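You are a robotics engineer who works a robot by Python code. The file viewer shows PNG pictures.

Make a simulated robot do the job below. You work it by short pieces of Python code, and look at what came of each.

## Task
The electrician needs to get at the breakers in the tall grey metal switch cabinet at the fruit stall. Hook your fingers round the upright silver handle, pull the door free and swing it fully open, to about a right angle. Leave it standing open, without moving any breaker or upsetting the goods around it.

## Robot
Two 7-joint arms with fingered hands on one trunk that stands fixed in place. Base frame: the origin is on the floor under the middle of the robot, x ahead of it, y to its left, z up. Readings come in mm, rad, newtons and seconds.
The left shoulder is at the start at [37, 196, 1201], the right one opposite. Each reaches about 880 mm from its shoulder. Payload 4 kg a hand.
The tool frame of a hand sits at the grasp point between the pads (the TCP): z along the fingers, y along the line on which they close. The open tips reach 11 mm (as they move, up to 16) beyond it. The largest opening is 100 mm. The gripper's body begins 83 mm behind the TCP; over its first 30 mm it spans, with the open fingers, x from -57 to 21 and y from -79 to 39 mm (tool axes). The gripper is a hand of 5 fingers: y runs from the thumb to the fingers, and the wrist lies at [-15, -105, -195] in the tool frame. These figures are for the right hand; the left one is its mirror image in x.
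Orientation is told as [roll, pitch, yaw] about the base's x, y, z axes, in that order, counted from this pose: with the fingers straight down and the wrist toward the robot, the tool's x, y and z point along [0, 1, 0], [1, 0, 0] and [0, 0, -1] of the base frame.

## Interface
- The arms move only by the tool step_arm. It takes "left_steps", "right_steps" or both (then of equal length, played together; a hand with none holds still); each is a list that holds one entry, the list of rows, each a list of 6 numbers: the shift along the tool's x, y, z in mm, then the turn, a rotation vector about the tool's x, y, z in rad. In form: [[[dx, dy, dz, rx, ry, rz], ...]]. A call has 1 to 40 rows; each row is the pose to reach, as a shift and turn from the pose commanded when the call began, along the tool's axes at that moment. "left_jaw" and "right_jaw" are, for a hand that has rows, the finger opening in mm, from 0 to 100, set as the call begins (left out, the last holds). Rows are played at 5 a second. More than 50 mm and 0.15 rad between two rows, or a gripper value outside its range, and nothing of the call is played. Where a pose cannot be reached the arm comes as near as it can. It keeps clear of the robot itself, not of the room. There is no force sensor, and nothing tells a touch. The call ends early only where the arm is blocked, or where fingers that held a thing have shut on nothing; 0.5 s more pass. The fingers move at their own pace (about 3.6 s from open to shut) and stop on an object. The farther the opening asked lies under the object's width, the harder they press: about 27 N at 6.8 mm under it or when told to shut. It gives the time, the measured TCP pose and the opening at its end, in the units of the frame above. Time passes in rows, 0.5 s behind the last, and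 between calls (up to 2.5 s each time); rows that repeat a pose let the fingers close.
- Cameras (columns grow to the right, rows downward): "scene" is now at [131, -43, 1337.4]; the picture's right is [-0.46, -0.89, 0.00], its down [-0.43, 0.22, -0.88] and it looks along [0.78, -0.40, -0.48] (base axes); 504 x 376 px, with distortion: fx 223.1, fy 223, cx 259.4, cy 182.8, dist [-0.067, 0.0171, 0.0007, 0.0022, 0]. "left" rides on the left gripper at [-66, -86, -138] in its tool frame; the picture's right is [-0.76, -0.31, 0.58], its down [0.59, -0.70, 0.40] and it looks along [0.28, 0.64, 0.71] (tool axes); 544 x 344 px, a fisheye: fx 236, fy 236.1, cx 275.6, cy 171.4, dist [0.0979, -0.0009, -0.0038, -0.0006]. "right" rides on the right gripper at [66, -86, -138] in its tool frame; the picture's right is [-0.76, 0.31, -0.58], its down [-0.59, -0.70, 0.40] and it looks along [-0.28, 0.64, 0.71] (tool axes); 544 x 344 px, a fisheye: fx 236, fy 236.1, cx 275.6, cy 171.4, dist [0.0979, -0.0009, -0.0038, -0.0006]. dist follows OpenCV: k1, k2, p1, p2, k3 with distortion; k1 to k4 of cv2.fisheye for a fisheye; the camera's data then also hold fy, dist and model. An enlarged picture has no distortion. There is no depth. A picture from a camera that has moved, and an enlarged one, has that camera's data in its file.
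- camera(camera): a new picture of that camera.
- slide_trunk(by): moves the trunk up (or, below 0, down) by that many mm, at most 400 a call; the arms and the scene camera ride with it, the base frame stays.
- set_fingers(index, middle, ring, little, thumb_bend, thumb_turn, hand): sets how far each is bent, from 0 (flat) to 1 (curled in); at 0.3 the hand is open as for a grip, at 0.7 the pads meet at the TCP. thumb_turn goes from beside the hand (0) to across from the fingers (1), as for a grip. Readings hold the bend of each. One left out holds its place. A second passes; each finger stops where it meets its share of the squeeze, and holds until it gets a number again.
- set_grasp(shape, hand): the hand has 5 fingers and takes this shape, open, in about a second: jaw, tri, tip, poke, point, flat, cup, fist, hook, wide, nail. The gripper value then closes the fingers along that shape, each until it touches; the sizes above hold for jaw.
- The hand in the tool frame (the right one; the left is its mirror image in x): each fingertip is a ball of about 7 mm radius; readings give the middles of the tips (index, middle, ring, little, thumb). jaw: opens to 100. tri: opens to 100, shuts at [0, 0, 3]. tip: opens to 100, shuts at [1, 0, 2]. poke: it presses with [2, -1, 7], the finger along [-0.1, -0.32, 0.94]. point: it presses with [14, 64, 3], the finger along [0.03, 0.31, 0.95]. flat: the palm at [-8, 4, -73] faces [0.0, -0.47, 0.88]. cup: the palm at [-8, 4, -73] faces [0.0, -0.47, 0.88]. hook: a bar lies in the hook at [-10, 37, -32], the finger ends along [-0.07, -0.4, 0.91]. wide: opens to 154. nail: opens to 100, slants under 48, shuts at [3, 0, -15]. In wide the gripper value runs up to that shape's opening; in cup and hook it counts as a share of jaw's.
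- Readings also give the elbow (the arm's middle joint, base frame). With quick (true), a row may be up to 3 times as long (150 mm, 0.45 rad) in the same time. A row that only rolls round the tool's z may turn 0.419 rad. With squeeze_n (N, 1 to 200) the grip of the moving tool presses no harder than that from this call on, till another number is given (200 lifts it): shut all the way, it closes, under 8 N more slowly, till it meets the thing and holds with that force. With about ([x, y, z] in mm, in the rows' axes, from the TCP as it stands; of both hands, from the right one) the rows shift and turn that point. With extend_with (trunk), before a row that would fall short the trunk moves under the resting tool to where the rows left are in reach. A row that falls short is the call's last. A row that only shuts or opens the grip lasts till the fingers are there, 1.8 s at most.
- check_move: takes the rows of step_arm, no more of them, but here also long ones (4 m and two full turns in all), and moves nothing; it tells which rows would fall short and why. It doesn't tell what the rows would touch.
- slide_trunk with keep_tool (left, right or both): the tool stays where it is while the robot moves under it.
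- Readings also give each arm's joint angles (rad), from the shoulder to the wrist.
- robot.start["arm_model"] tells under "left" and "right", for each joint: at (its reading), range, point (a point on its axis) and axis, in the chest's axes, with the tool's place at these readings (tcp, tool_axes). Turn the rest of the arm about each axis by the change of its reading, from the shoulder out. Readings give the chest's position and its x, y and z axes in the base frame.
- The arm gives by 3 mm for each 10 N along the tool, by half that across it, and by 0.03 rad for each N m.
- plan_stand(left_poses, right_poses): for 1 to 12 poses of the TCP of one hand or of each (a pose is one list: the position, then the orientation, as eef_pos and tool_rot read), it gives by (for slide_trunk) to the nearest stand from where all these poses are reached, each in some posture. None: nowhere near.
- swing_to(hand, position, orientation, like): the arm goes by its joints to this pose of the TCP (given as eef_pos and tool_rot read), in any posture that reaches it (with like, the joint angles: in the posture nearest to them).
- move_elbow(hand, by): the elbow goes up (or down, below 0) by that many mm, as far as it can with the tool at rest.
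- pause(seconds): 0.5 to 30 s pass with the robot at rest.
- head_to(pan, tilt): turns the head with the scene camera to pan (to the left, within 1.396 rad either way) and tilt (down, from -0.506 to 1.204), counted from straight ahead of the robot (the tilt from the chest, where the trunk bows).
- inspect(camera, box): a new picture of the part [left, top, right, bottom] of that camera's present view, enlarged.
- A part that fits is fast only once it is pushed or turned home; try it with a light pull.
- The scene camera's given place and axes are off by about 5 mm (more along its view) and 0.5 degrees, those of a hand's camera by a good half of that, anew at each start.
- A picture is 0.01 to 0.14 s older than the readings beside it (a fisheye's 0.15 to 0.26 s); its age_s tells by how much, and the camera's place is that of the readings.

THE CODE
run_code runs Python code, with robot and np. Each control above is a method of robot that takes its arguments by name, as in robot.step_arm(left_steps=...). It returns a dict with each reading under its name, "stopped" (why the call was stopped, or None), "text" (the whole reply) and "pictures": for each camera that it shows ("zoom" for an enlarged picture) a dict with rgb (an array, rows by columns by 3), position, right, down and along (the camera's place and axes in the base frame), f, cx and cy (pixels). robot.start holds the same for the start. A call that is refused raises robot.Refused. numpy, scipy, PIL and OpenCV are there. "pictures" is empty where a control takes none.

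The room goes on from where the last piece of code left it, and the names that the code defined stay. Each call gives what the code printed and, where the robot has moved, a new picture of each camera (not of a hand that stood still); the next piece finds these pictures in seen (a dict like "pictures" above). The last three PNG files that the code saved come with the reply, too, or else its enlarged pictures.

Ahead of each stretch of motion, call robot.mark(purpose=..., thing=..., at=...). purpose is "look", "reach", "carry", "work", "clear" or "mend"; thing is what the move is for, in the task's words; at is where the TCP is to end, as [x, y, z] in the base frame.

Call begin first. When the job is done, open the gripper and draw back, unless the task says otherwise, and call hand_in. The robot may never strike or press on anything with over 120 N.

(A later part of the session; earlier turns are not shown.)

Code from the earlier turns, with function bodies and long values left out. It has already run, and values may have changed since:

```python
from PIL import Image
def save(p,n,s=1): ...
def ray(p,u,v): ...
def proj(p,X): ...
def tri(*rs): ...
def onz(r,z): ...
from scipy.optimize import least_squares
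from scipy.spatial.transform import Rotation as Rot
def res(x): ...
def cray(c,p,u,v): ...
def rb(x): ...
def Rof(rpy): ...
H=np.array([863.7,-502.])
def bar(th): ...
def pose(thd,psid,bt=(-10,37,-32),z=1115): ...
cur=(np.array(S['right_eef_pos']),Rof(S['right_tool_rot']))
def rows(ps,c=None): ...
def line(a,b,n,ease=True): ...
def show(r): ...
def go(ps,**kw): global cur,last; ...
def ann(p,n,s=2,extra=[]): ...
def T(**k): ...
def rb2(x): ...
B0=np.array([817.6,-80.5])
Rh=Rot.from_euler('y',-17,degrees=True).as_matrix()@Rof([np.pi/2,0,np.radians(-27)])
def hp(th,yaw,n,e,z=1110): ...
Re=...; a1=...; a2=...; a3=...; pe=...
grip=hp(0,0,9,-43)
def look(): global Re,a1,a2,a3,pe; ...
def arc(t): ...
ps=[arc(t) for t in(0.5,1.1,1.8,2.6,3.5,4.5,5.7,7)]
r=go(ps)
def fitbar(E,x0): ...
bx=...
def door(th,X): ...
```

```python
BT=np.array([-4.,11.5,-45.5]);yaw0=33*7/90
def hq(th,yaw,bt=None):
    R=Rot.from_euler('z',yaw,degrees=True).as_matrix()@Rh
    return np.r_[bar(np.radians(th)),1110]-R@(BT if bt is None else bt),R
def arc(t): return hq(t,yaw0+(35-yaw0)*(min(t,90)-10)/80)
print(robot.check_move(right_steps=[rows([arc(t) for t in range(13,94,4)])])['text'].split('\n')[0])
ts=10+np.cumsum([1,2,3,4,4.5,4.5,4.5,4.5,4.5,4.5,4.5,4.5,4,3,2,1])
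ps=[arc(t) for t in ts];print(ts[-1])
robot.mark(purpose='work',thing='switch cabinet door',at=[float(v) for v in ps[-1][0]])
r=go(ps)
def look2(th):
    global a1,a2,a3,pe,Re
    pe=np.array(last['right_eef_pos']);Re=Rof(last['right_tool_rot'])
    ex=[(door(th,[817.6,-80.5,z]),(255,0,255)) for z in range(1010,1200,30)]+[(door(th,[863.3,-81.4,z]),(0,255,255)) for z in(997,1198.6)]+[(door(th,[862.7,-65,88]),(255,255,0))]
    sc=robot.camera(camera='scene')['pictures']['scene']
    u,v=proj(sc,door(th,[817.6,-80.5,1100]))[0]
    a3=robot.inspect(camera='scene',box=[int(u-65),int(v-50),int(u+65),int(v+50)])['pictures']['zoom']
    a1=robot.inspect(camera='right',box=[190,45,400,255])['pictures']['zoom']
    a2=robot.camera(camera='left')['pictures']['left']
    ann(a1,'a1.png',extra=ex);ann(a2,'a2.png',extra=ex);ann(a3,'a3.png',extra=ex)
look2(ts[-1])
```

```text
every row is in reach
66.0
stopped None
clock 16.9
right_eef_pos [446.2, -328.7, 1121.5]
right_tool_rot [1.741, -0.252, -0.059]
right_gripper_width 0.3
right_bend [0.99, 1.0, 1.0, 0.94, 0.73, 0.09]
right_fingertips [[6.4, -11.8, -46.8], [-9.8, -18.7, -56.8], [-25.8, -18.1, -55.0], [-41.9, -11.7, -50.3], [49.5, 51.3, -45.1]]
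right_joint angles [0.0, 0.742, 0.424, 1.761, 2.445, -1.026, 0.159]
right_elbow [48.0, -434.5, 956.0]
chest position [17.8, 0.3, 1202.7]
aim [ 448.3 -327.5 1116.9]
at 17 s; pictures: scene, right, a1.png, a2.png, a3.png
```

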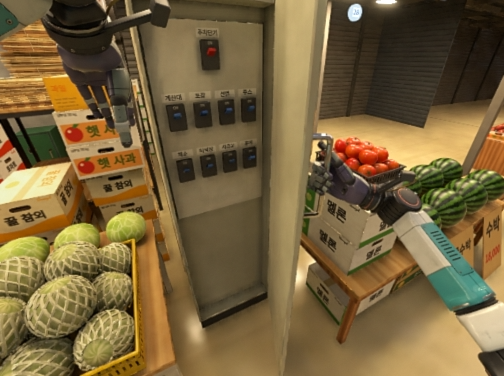

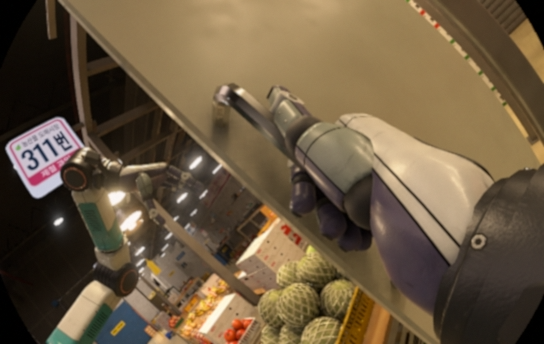

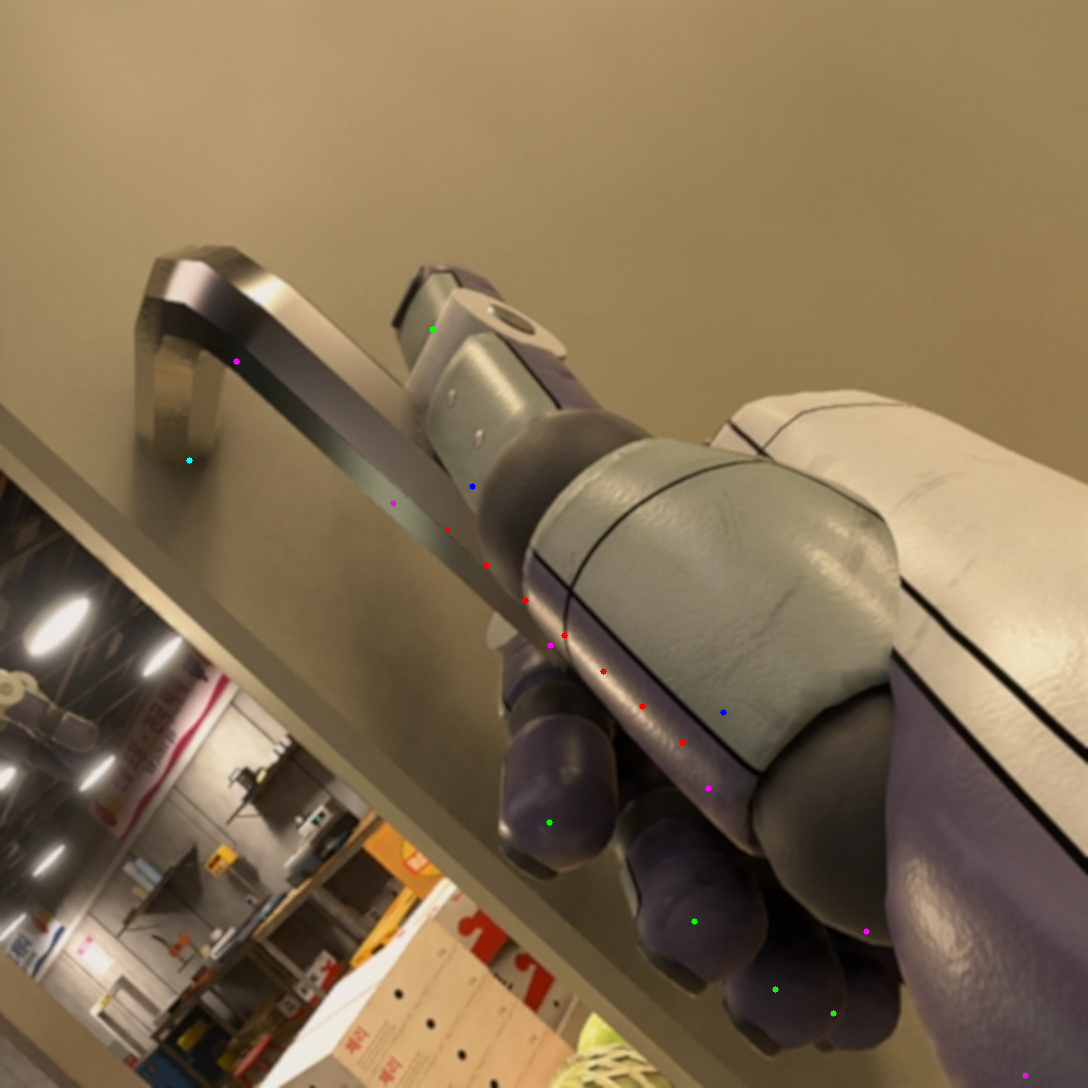

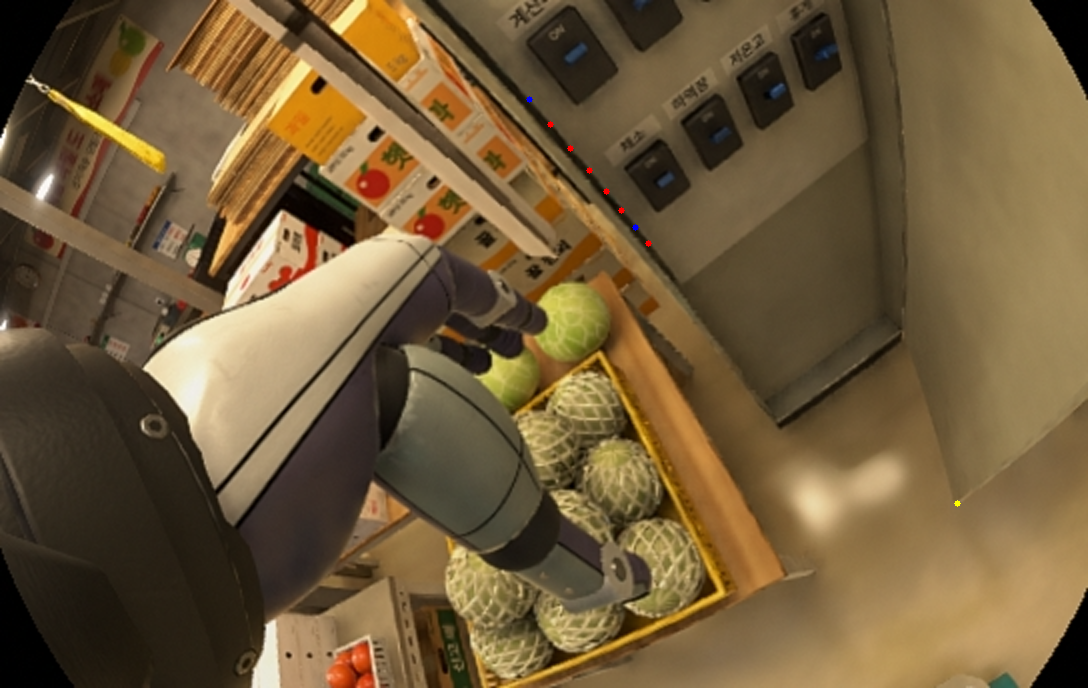

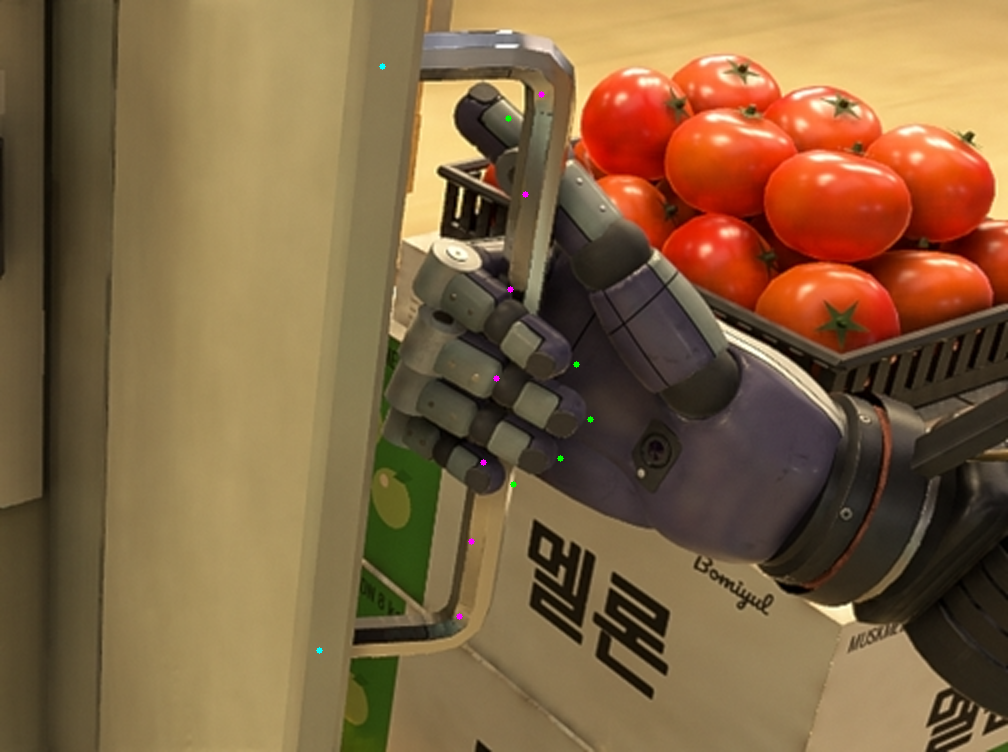

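```python
bx=fitbar([(cray('s',a3,255,100),1),(cray('s',a3,279,100),-1),(cray('s',a3,232.5,270),1),(cray('s',a3,253,270),-1),(ray(a1,175,168.5),-1),(ray(a1,175,242.5),1)],[460,-370])
for nm,(p,R) in(('meas',(pe,Re)),('cmd',cur)):
    t=R.T@(np.r_[bx,1110]-p);print(nm,t.round(1),t[1]*.891+t[2]*.454,-t[1]*.454+t[2]*.891)
brk0=robot.inspect(camera='scene',box=[135,20,285,195])['pictures']['zoom']
ts=66+np.cumsum([1,2,3,3.5,3.5,3,2.5,2,1.3,0.8,0.4]);print(ts[-1])
ps=[arc(t) for t in ts]
c=robot.check_move(right_steps=[rows(ps)])['text'].split('\n')[0];print(c)
if c.startswith('every') and abs(np.linalg.norm(bx-H)-424)<7:
    robot.mark(purpose='work',thing='switch cabinet door',at=[float(v) for v in ps[-1][0]])
    r=go(ps);look2(90)
```

```text
bar [ 456.5 -382.4] [ 1.5  0.2 -0.5 -1.2 -1.2  1.2] radius 424.44367129138357 424.013513935582 angle 67.3918245642279
meas [ -5.3  10.1 -54.7] -15.817950273353233 -53.31897987496374
cmd [ -1.9   8.6 -55.2] -17.351166708393535 -53.08978222142057
89.0
every row is in reach
stopped None
clock 19.4
right_eef_pos [424.6, -500.1, 1121.4]
right_tool_rot [1.741, -0.244, 0.102]
right_gripper_width 0.0
right_bend [1.0, 1.0, 1.0, 0.96, 0.73, 0.09]
right_fingertips [[6.9, -14.2, -50.1], [-9.7, -19.7, -60.2], [-25.9, -19.9, -57.6], [-41.6, -13.0, -51.9], [48.1, 52.3, -46.1]]
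right_joint angles [0.384, 0.913, 0.419, 0.974, 2.485, -1.726, 0.127]
right_elbow [127.3, -475.3, 1020.5]
chest position [17.9, 0.3, 1202.9]
aim [ 422.7 -498.1 1116.9]
at 19 s; pictures: scene, right, a1.png, a2.png, a3.png
```

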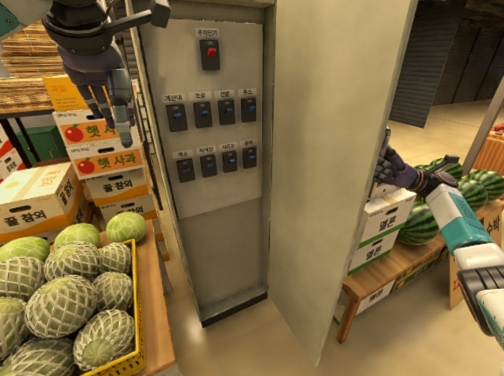

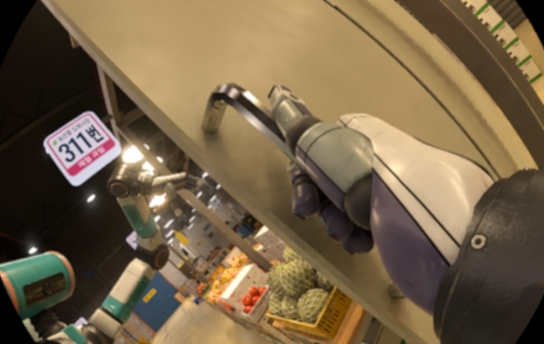

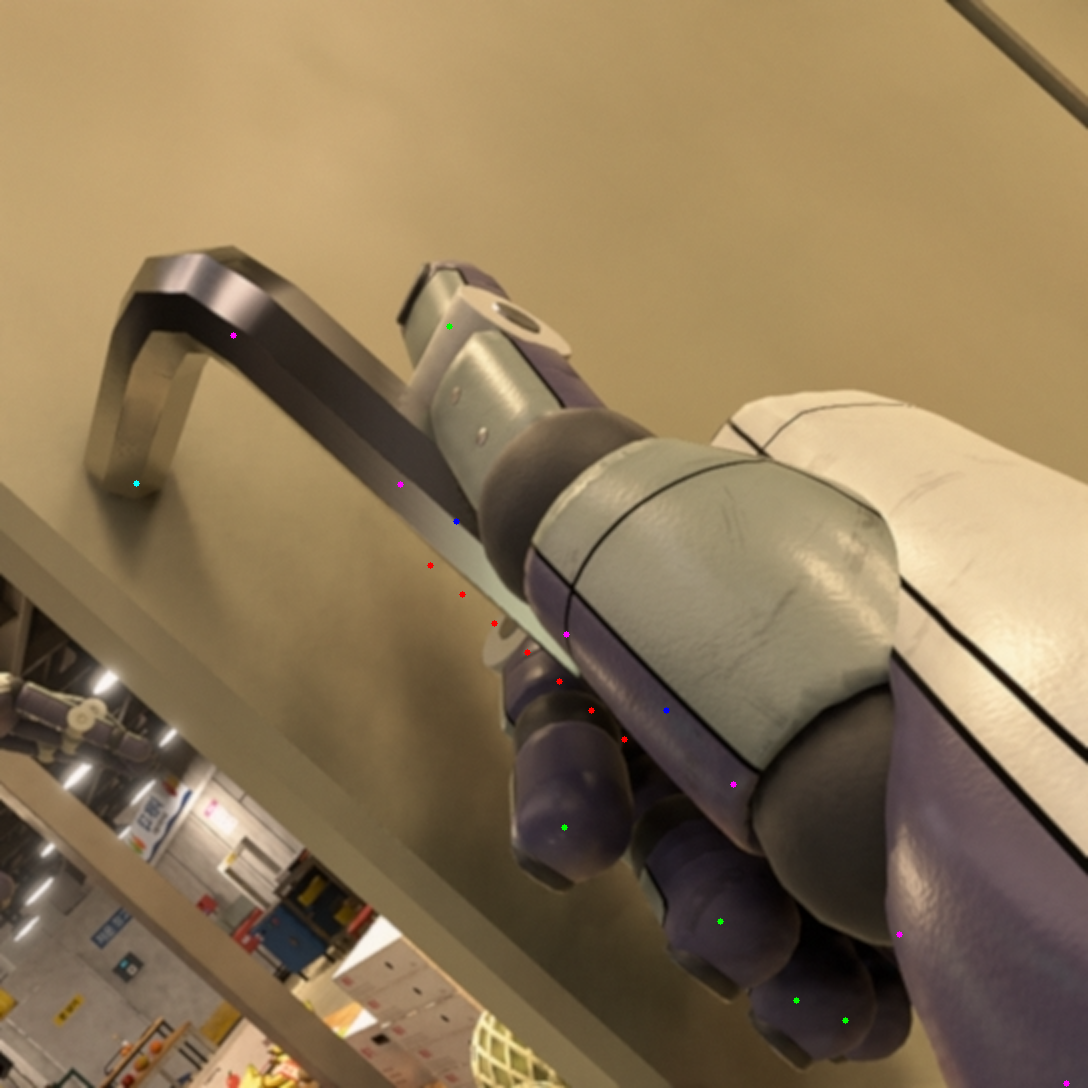

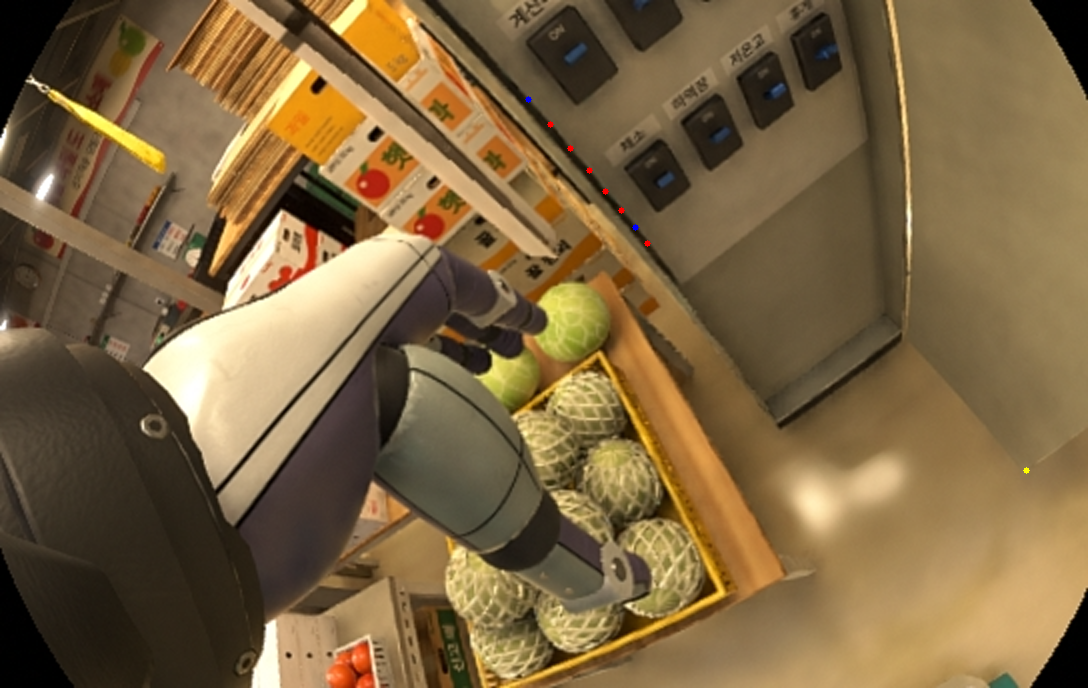

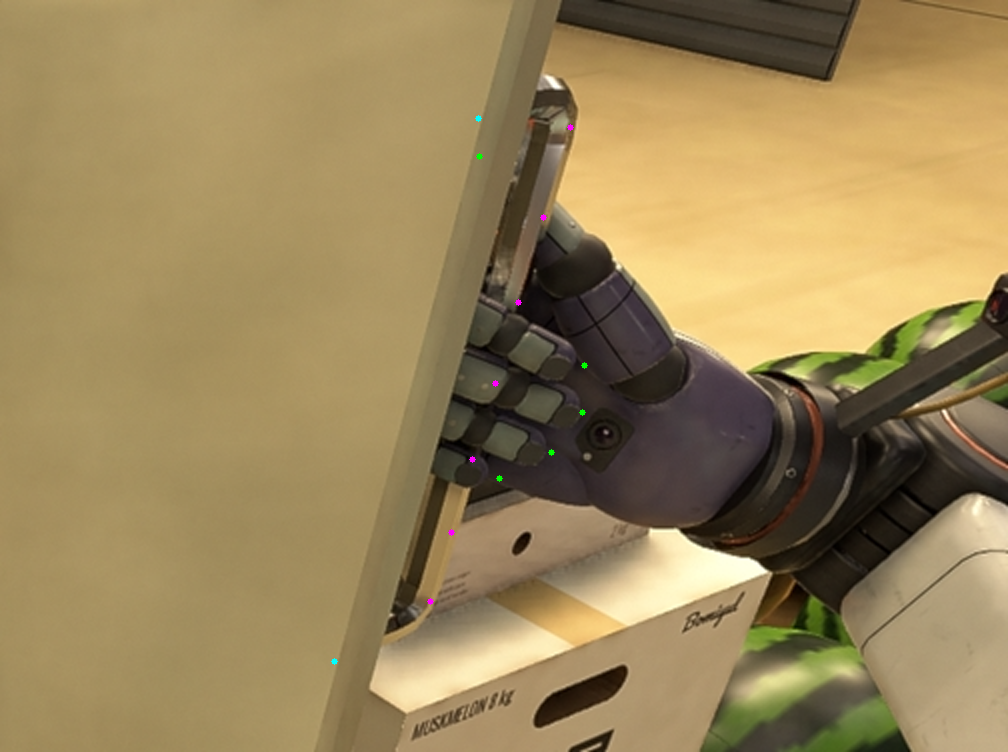

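```python
bx=fitbar([(cray('s',a3,557/2,100),-1),(cray('s',a3,518/2,100),1),(cray('s',a3,416/2,270),1),(cray('s',a3,450/2,270),-1),(ray(a1,175,170),-1),(ray(a1,175,238),1)],[442,-550])
for nm,(p,R) in(('meas',(pe,Re)),('cmd',cur)):
    t=R.T@(np.r_[bx,1110]-p);print(nm,t.round(1),t[1]*.891+t[2]*.454,-t[1]*.454+t[2]*.891)
ye=yaw0+(35-yaw0)*79/80;zc0=cur[0][2]
def rel(n,e,yaw=None):
    R=Rot.from_euler('z',ye if yaw is None else yaw,degrees=True).as_matrix()@Rh
    p=np.r_[bx,1110]-R@np.array([-10-(n-9)*np.tan(np.radians(17)),.891*n-.454*e,.454*n+.891*e]);p[2]=zc0
    return p,R
ps=[rel(*q) for q in[(-15,-52),(-11,-49.5),(-6,-47),(-1,-45),(3,-43.5),(6,-42),(8,-40),(9,-38),(9,-36)]]
print(np.round(rows(ps),1)[:,:3])
out=[rel(9,-25,32),rel(10,-5,27),rel(18,20,21)]
fin=(np.array([330.,-600.,zc0]),rel(0,0,5)[1])
for p,R in out+[fin]:print(p.round(),(p+R@[-10,45,-3]).round(),(p+R@[-15,-105,-195]).round())
c=robot.check_move(right_steps=[rows(ps+out+[fin])])['text'].split('\n')[0];print(c)
if c.startswith('every') and np.linalg.norm(ps[0][0]-cur[0])<7:
    robot.mark(purpose='clear',thing='upright silver handle',at=[float(v) for v in ps[-1][0]])
    r=go(ps,right_jaw=100);look2(90)
    print((pe+np.array(last['right_fingertips'])@Re.T).round(1))
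```

```text
bar [ 442.5 -552.4] [-0.5 -1.5  0.4  1.6 -0.5  0.6] radius 424.2553298941156 424.013513935582 angle 90.58508294919807
meas [ -4.7   9.3 -55.5] -16.893657256074817 -53.659232437187136
cmd [ -2.3  11.2 -57.1] -15.97807848107584 -55.95131997303257
[[  0.3   0.9  -4. ]
 [  1.5  -1.5  -8. ]
 [  3.1  -4.8 -12.5]
 [  4.6  -8.4 -16.6]
 [  5.8 -11.3 -19.7]
 [  6.7 -13.3 -22.4]
 [  7.3 -14.1 -25.1]
 [  7.6 -14.1 -27.3]
 [  7.6 -13.2 -29.1]]
[ 419. -537. 1117.] [ 466. -536. 1119.] [ 342. -734. 1049.]
[ 429. -554. 1117.] [ 475. -556. 1119.] [ 335. -743. 1049.]
[ 430. -579. 1117.] [ 476. -586. 1119.] [ 317. -757. 1049.]
[ 330. -600. 1117.] [ 372. -620. 1119.] [ 172. -740. 1049.]
every row is in reach
stopped None
clock 21.5
right_eef_pos [411.2, -529.3, 1119.8]
right_tool_rot [1.705, -0.263, 0.113]
right_gripper_width 40.1
right_bend [0.48, 0.41, 0.47, 0.58, 0.71, 0.13]
right_fingertips [[8.1, 40.6, -9.2], [-9.3, 45.4, -2.1], [-28.1, 40.1, -7.9], [-47.9, 28.5, -22.2], [50.2, 47.9, -39.5]]
right_joint angles [0.482, 0.969, 0.382, 0.792, 2.459, -1.855, 0.061]
right_elbow [135.6, -483.5, 1042.3]
chest position [18.0, 0.3, 1202.9]
aim [ 412.5 -529.3 1116.9]
[[ 449.5 -535.2 1136.9]
 [ 457.3 -524.9 1122.4]
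 [ 457.6 -528.1 1102.3]
 [ 453.3 -540.2 1078.5]
 [ 450.8 -571.  1175.2]]
at 22 s; pictures: scene, right, a1.png, a2.png, a3.png
```

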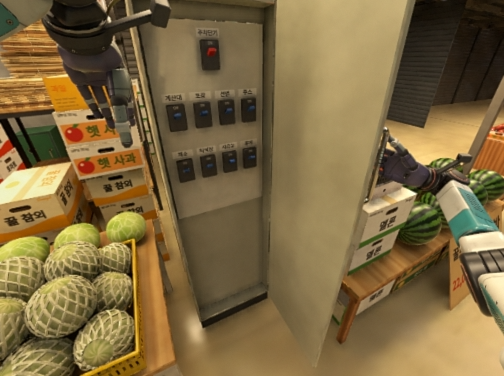

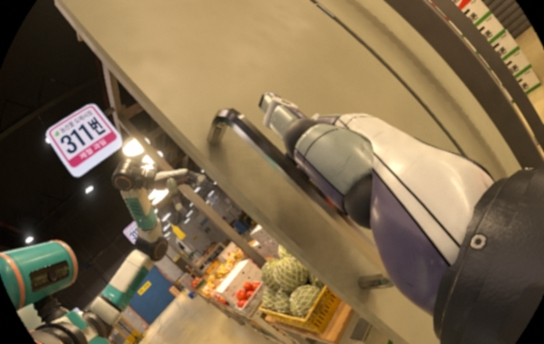

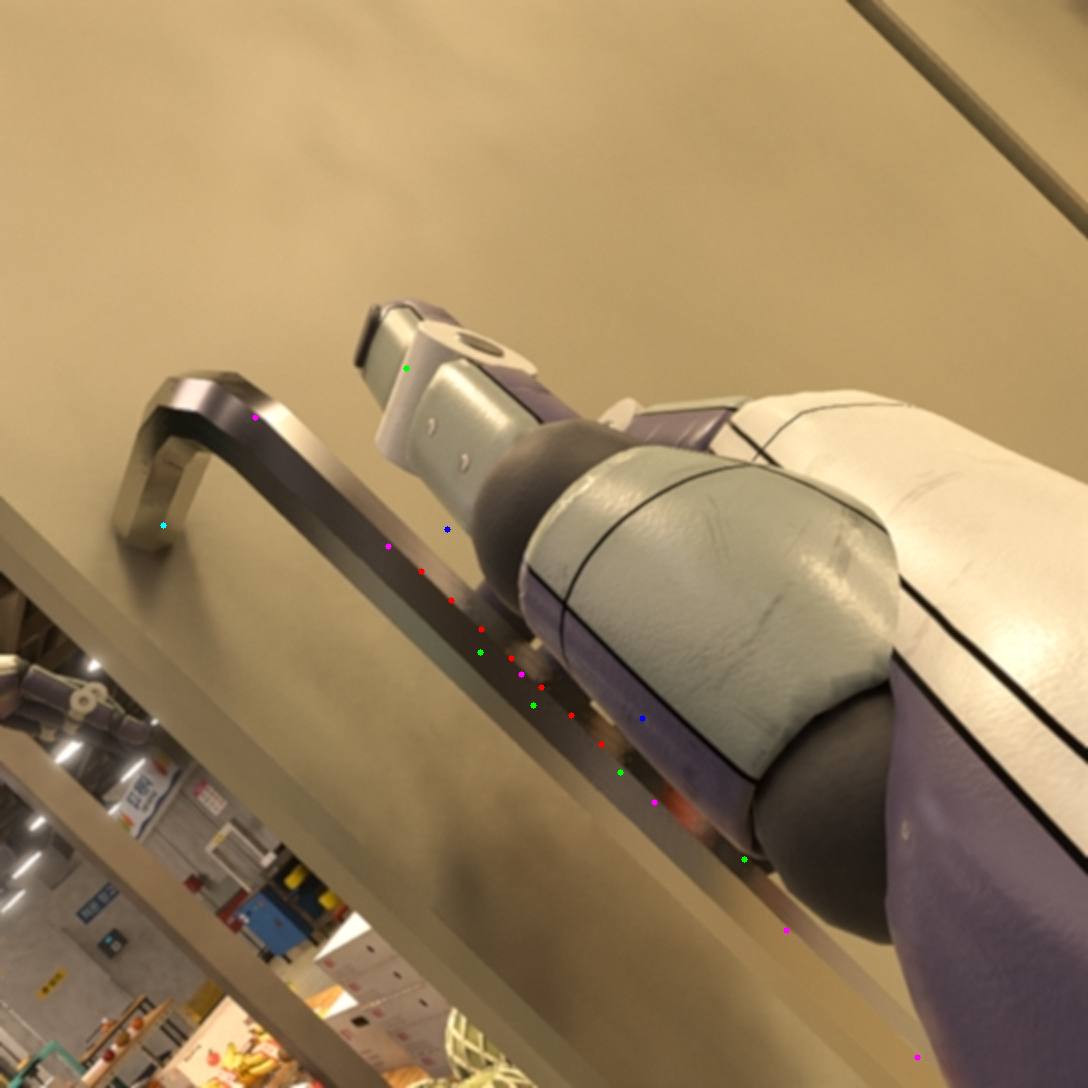

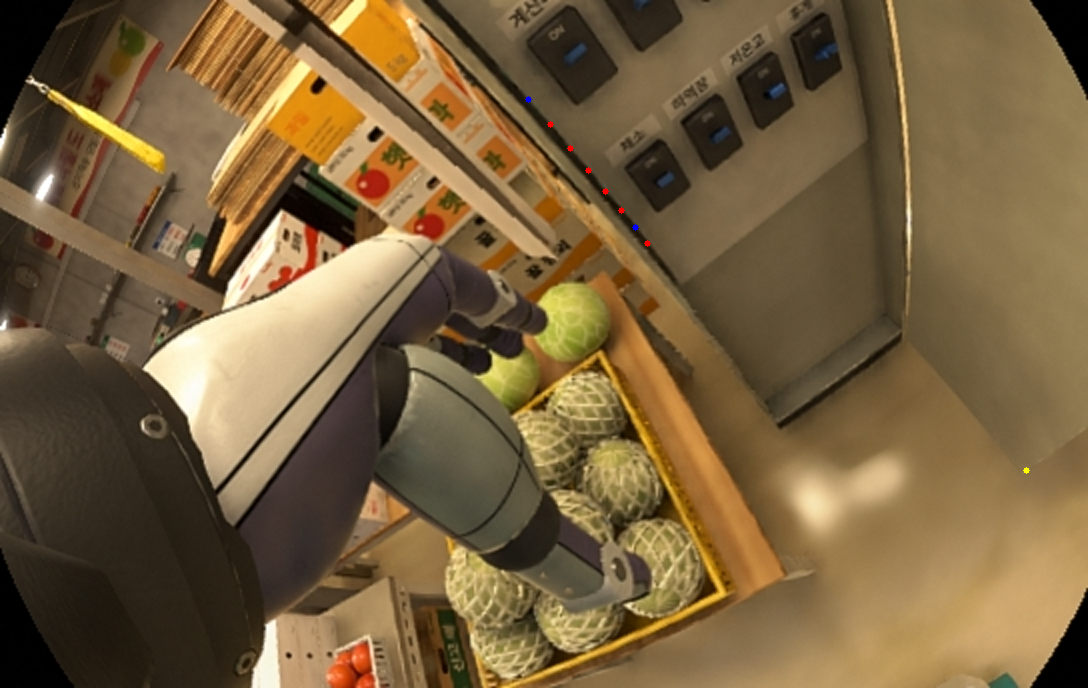

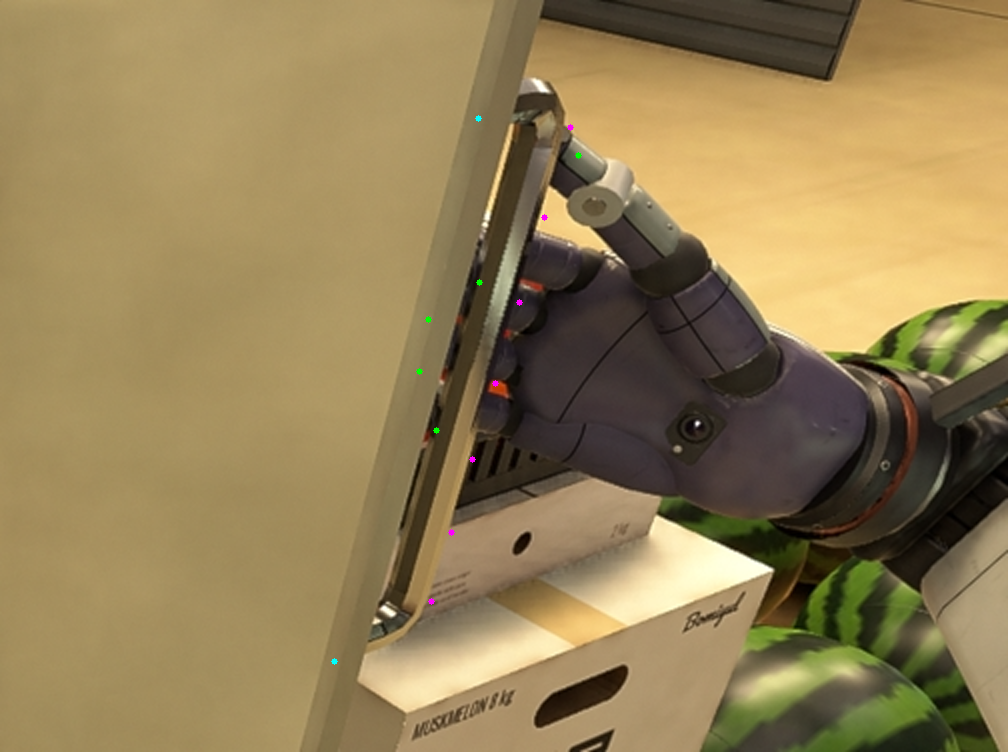

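```python
bx=fitbar([(cray('s',a3,545/2,100),-1),(cray('s',a3,490/2,100),1),(cray('s',a3,406/2,270),1),(cray('s',a3,440/2,270),-1),(ray(a1,175,239),-1),(ray(a1,175,292),1)],[442,-550])
t=cur[1].T@(np.r_[bx,1110]-cur[0]);print(t[1]*.891+t[2]*.454,-t[1]*.454+t[2]*.891)
def at(x,y,yaw): return np.array([x,y,zc0],float),Rot.from_euler('z',yaw,degrees=True).as_matrix()@Rh
ps=[at(*q) for q in[(417,-532,33.3),(424,-540,31),(430,-554,27),(432,-573,22.5),(427,-594,18),(412,-612,14),(388,-622,10.5),(360,-624,7.5),(334,-620,5),(315,-615,3),(305,-612,2)]]
tips=np.array(last['right_fingertips'])
print([round(float(np.linalg.norm((p+tips@R.T)[:,:2]-bx,axis=1).min())) for p,R in [cur]+ps])
c=robot.check_move(right_steps=[rows(ps)])['text'].split('\n')[0];print(c)
if c.startswith('every'):
    robot.mark(purpose='clear',thing='upright silver handle',at=[float(v) for v in ps[-1][0]])
    r=go(ps);look2(90)
    brk1=robot.inspect(camera='scene',box=[135,20,285,195])['pictures']['zoom']
    Image.fromarray(np.hstack([brk0['rgb'],brk1['rgb']]).astype(np.uint8)).save('brk.png')
```

```text
bar [ 442.4 -543.7] [-1.5  2.  -0.9  0.4 -0.3  0.3] radius 423.384574578348 424.013513935582 angle 89.41076735705498
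13.69632209700621 -28.769327052655477
[12, 14, 20, 33, 50, 66, 82, 94, 105, 116, 126, 131]
every row is in reach
stopped None
clock 24.9
right_eef_pos [304.8, -613.2, 1116.3]
right_tool_rot [1.71, -0.266, -0.452]
right_gripper_width 40.1
right_bend [0.48, 0.41, 0.47, 0.58, 0.71, 0.13]
right_fingertips [[8.1, 40.6, -9.2], [-9.3, 45.4, -2.1], [-28.1, 40.1, -7.9], [-47.9, 28.5, -22.2], [50.2, 47.9, -39.5]]
right_joint angles [-0.195, 0.82, 1.124, 1.21, 2.409, -1.484, 0.119]
right_elbow [-3.3, -464.3, 991.3]
chest position [17.9, 0.2, 1202.9]
aim [ 305.  -612.  1116.9]
at 25 s; pictures: scene, right, a2.png, a3.png, brk.png
```

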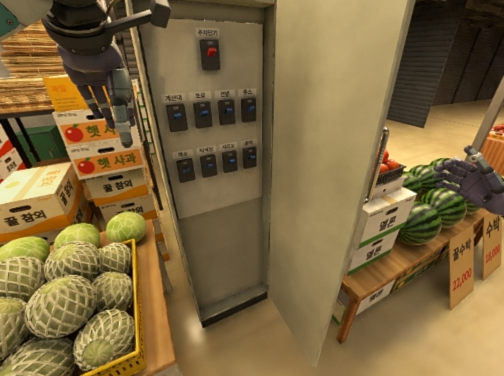

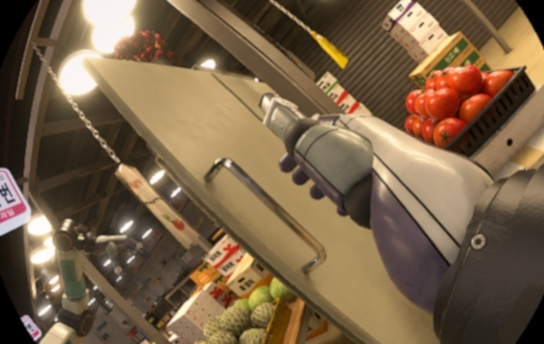

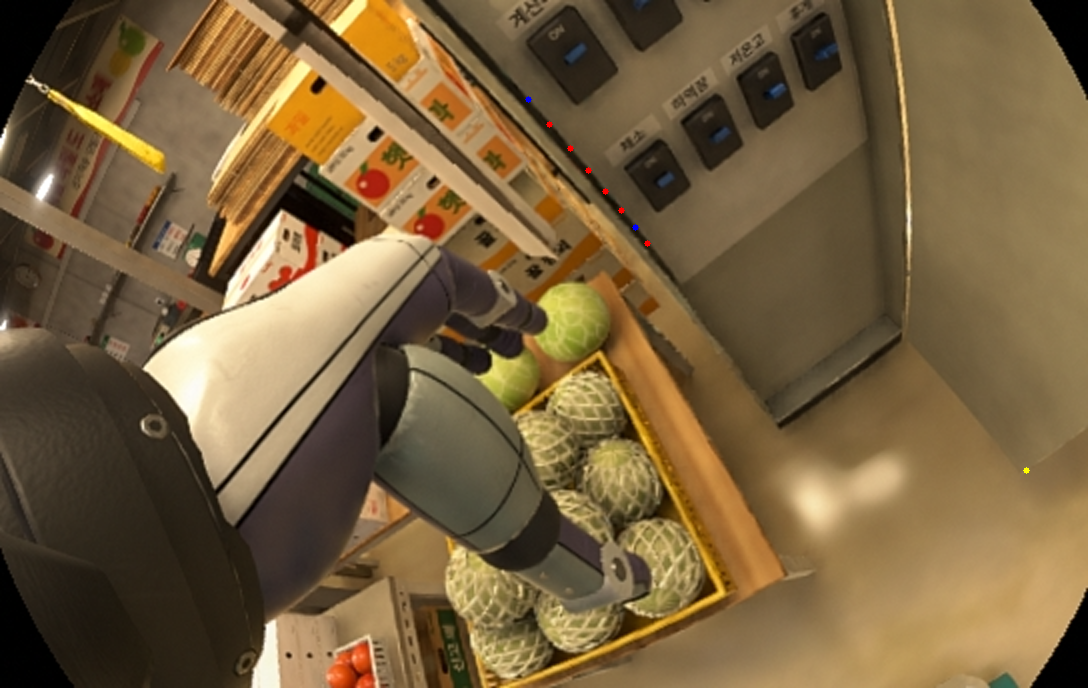

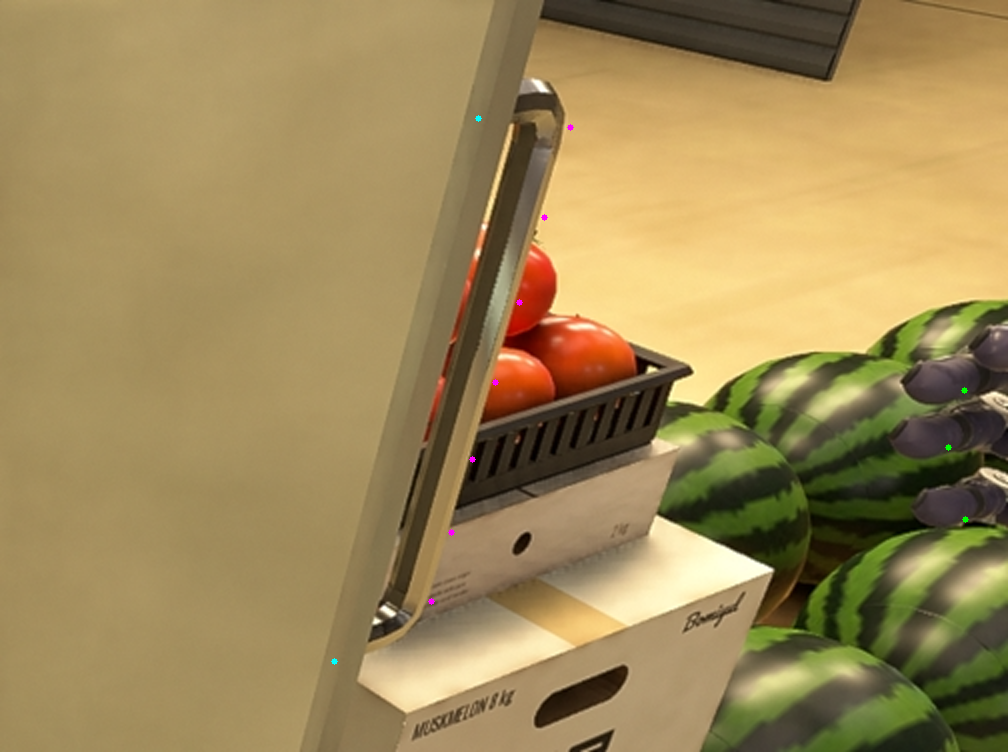

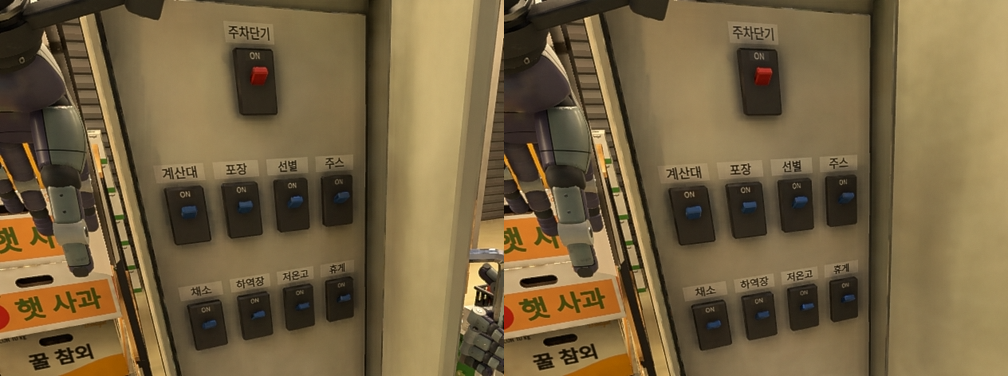

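Request:
hand_in()

```text
Handed in.
```

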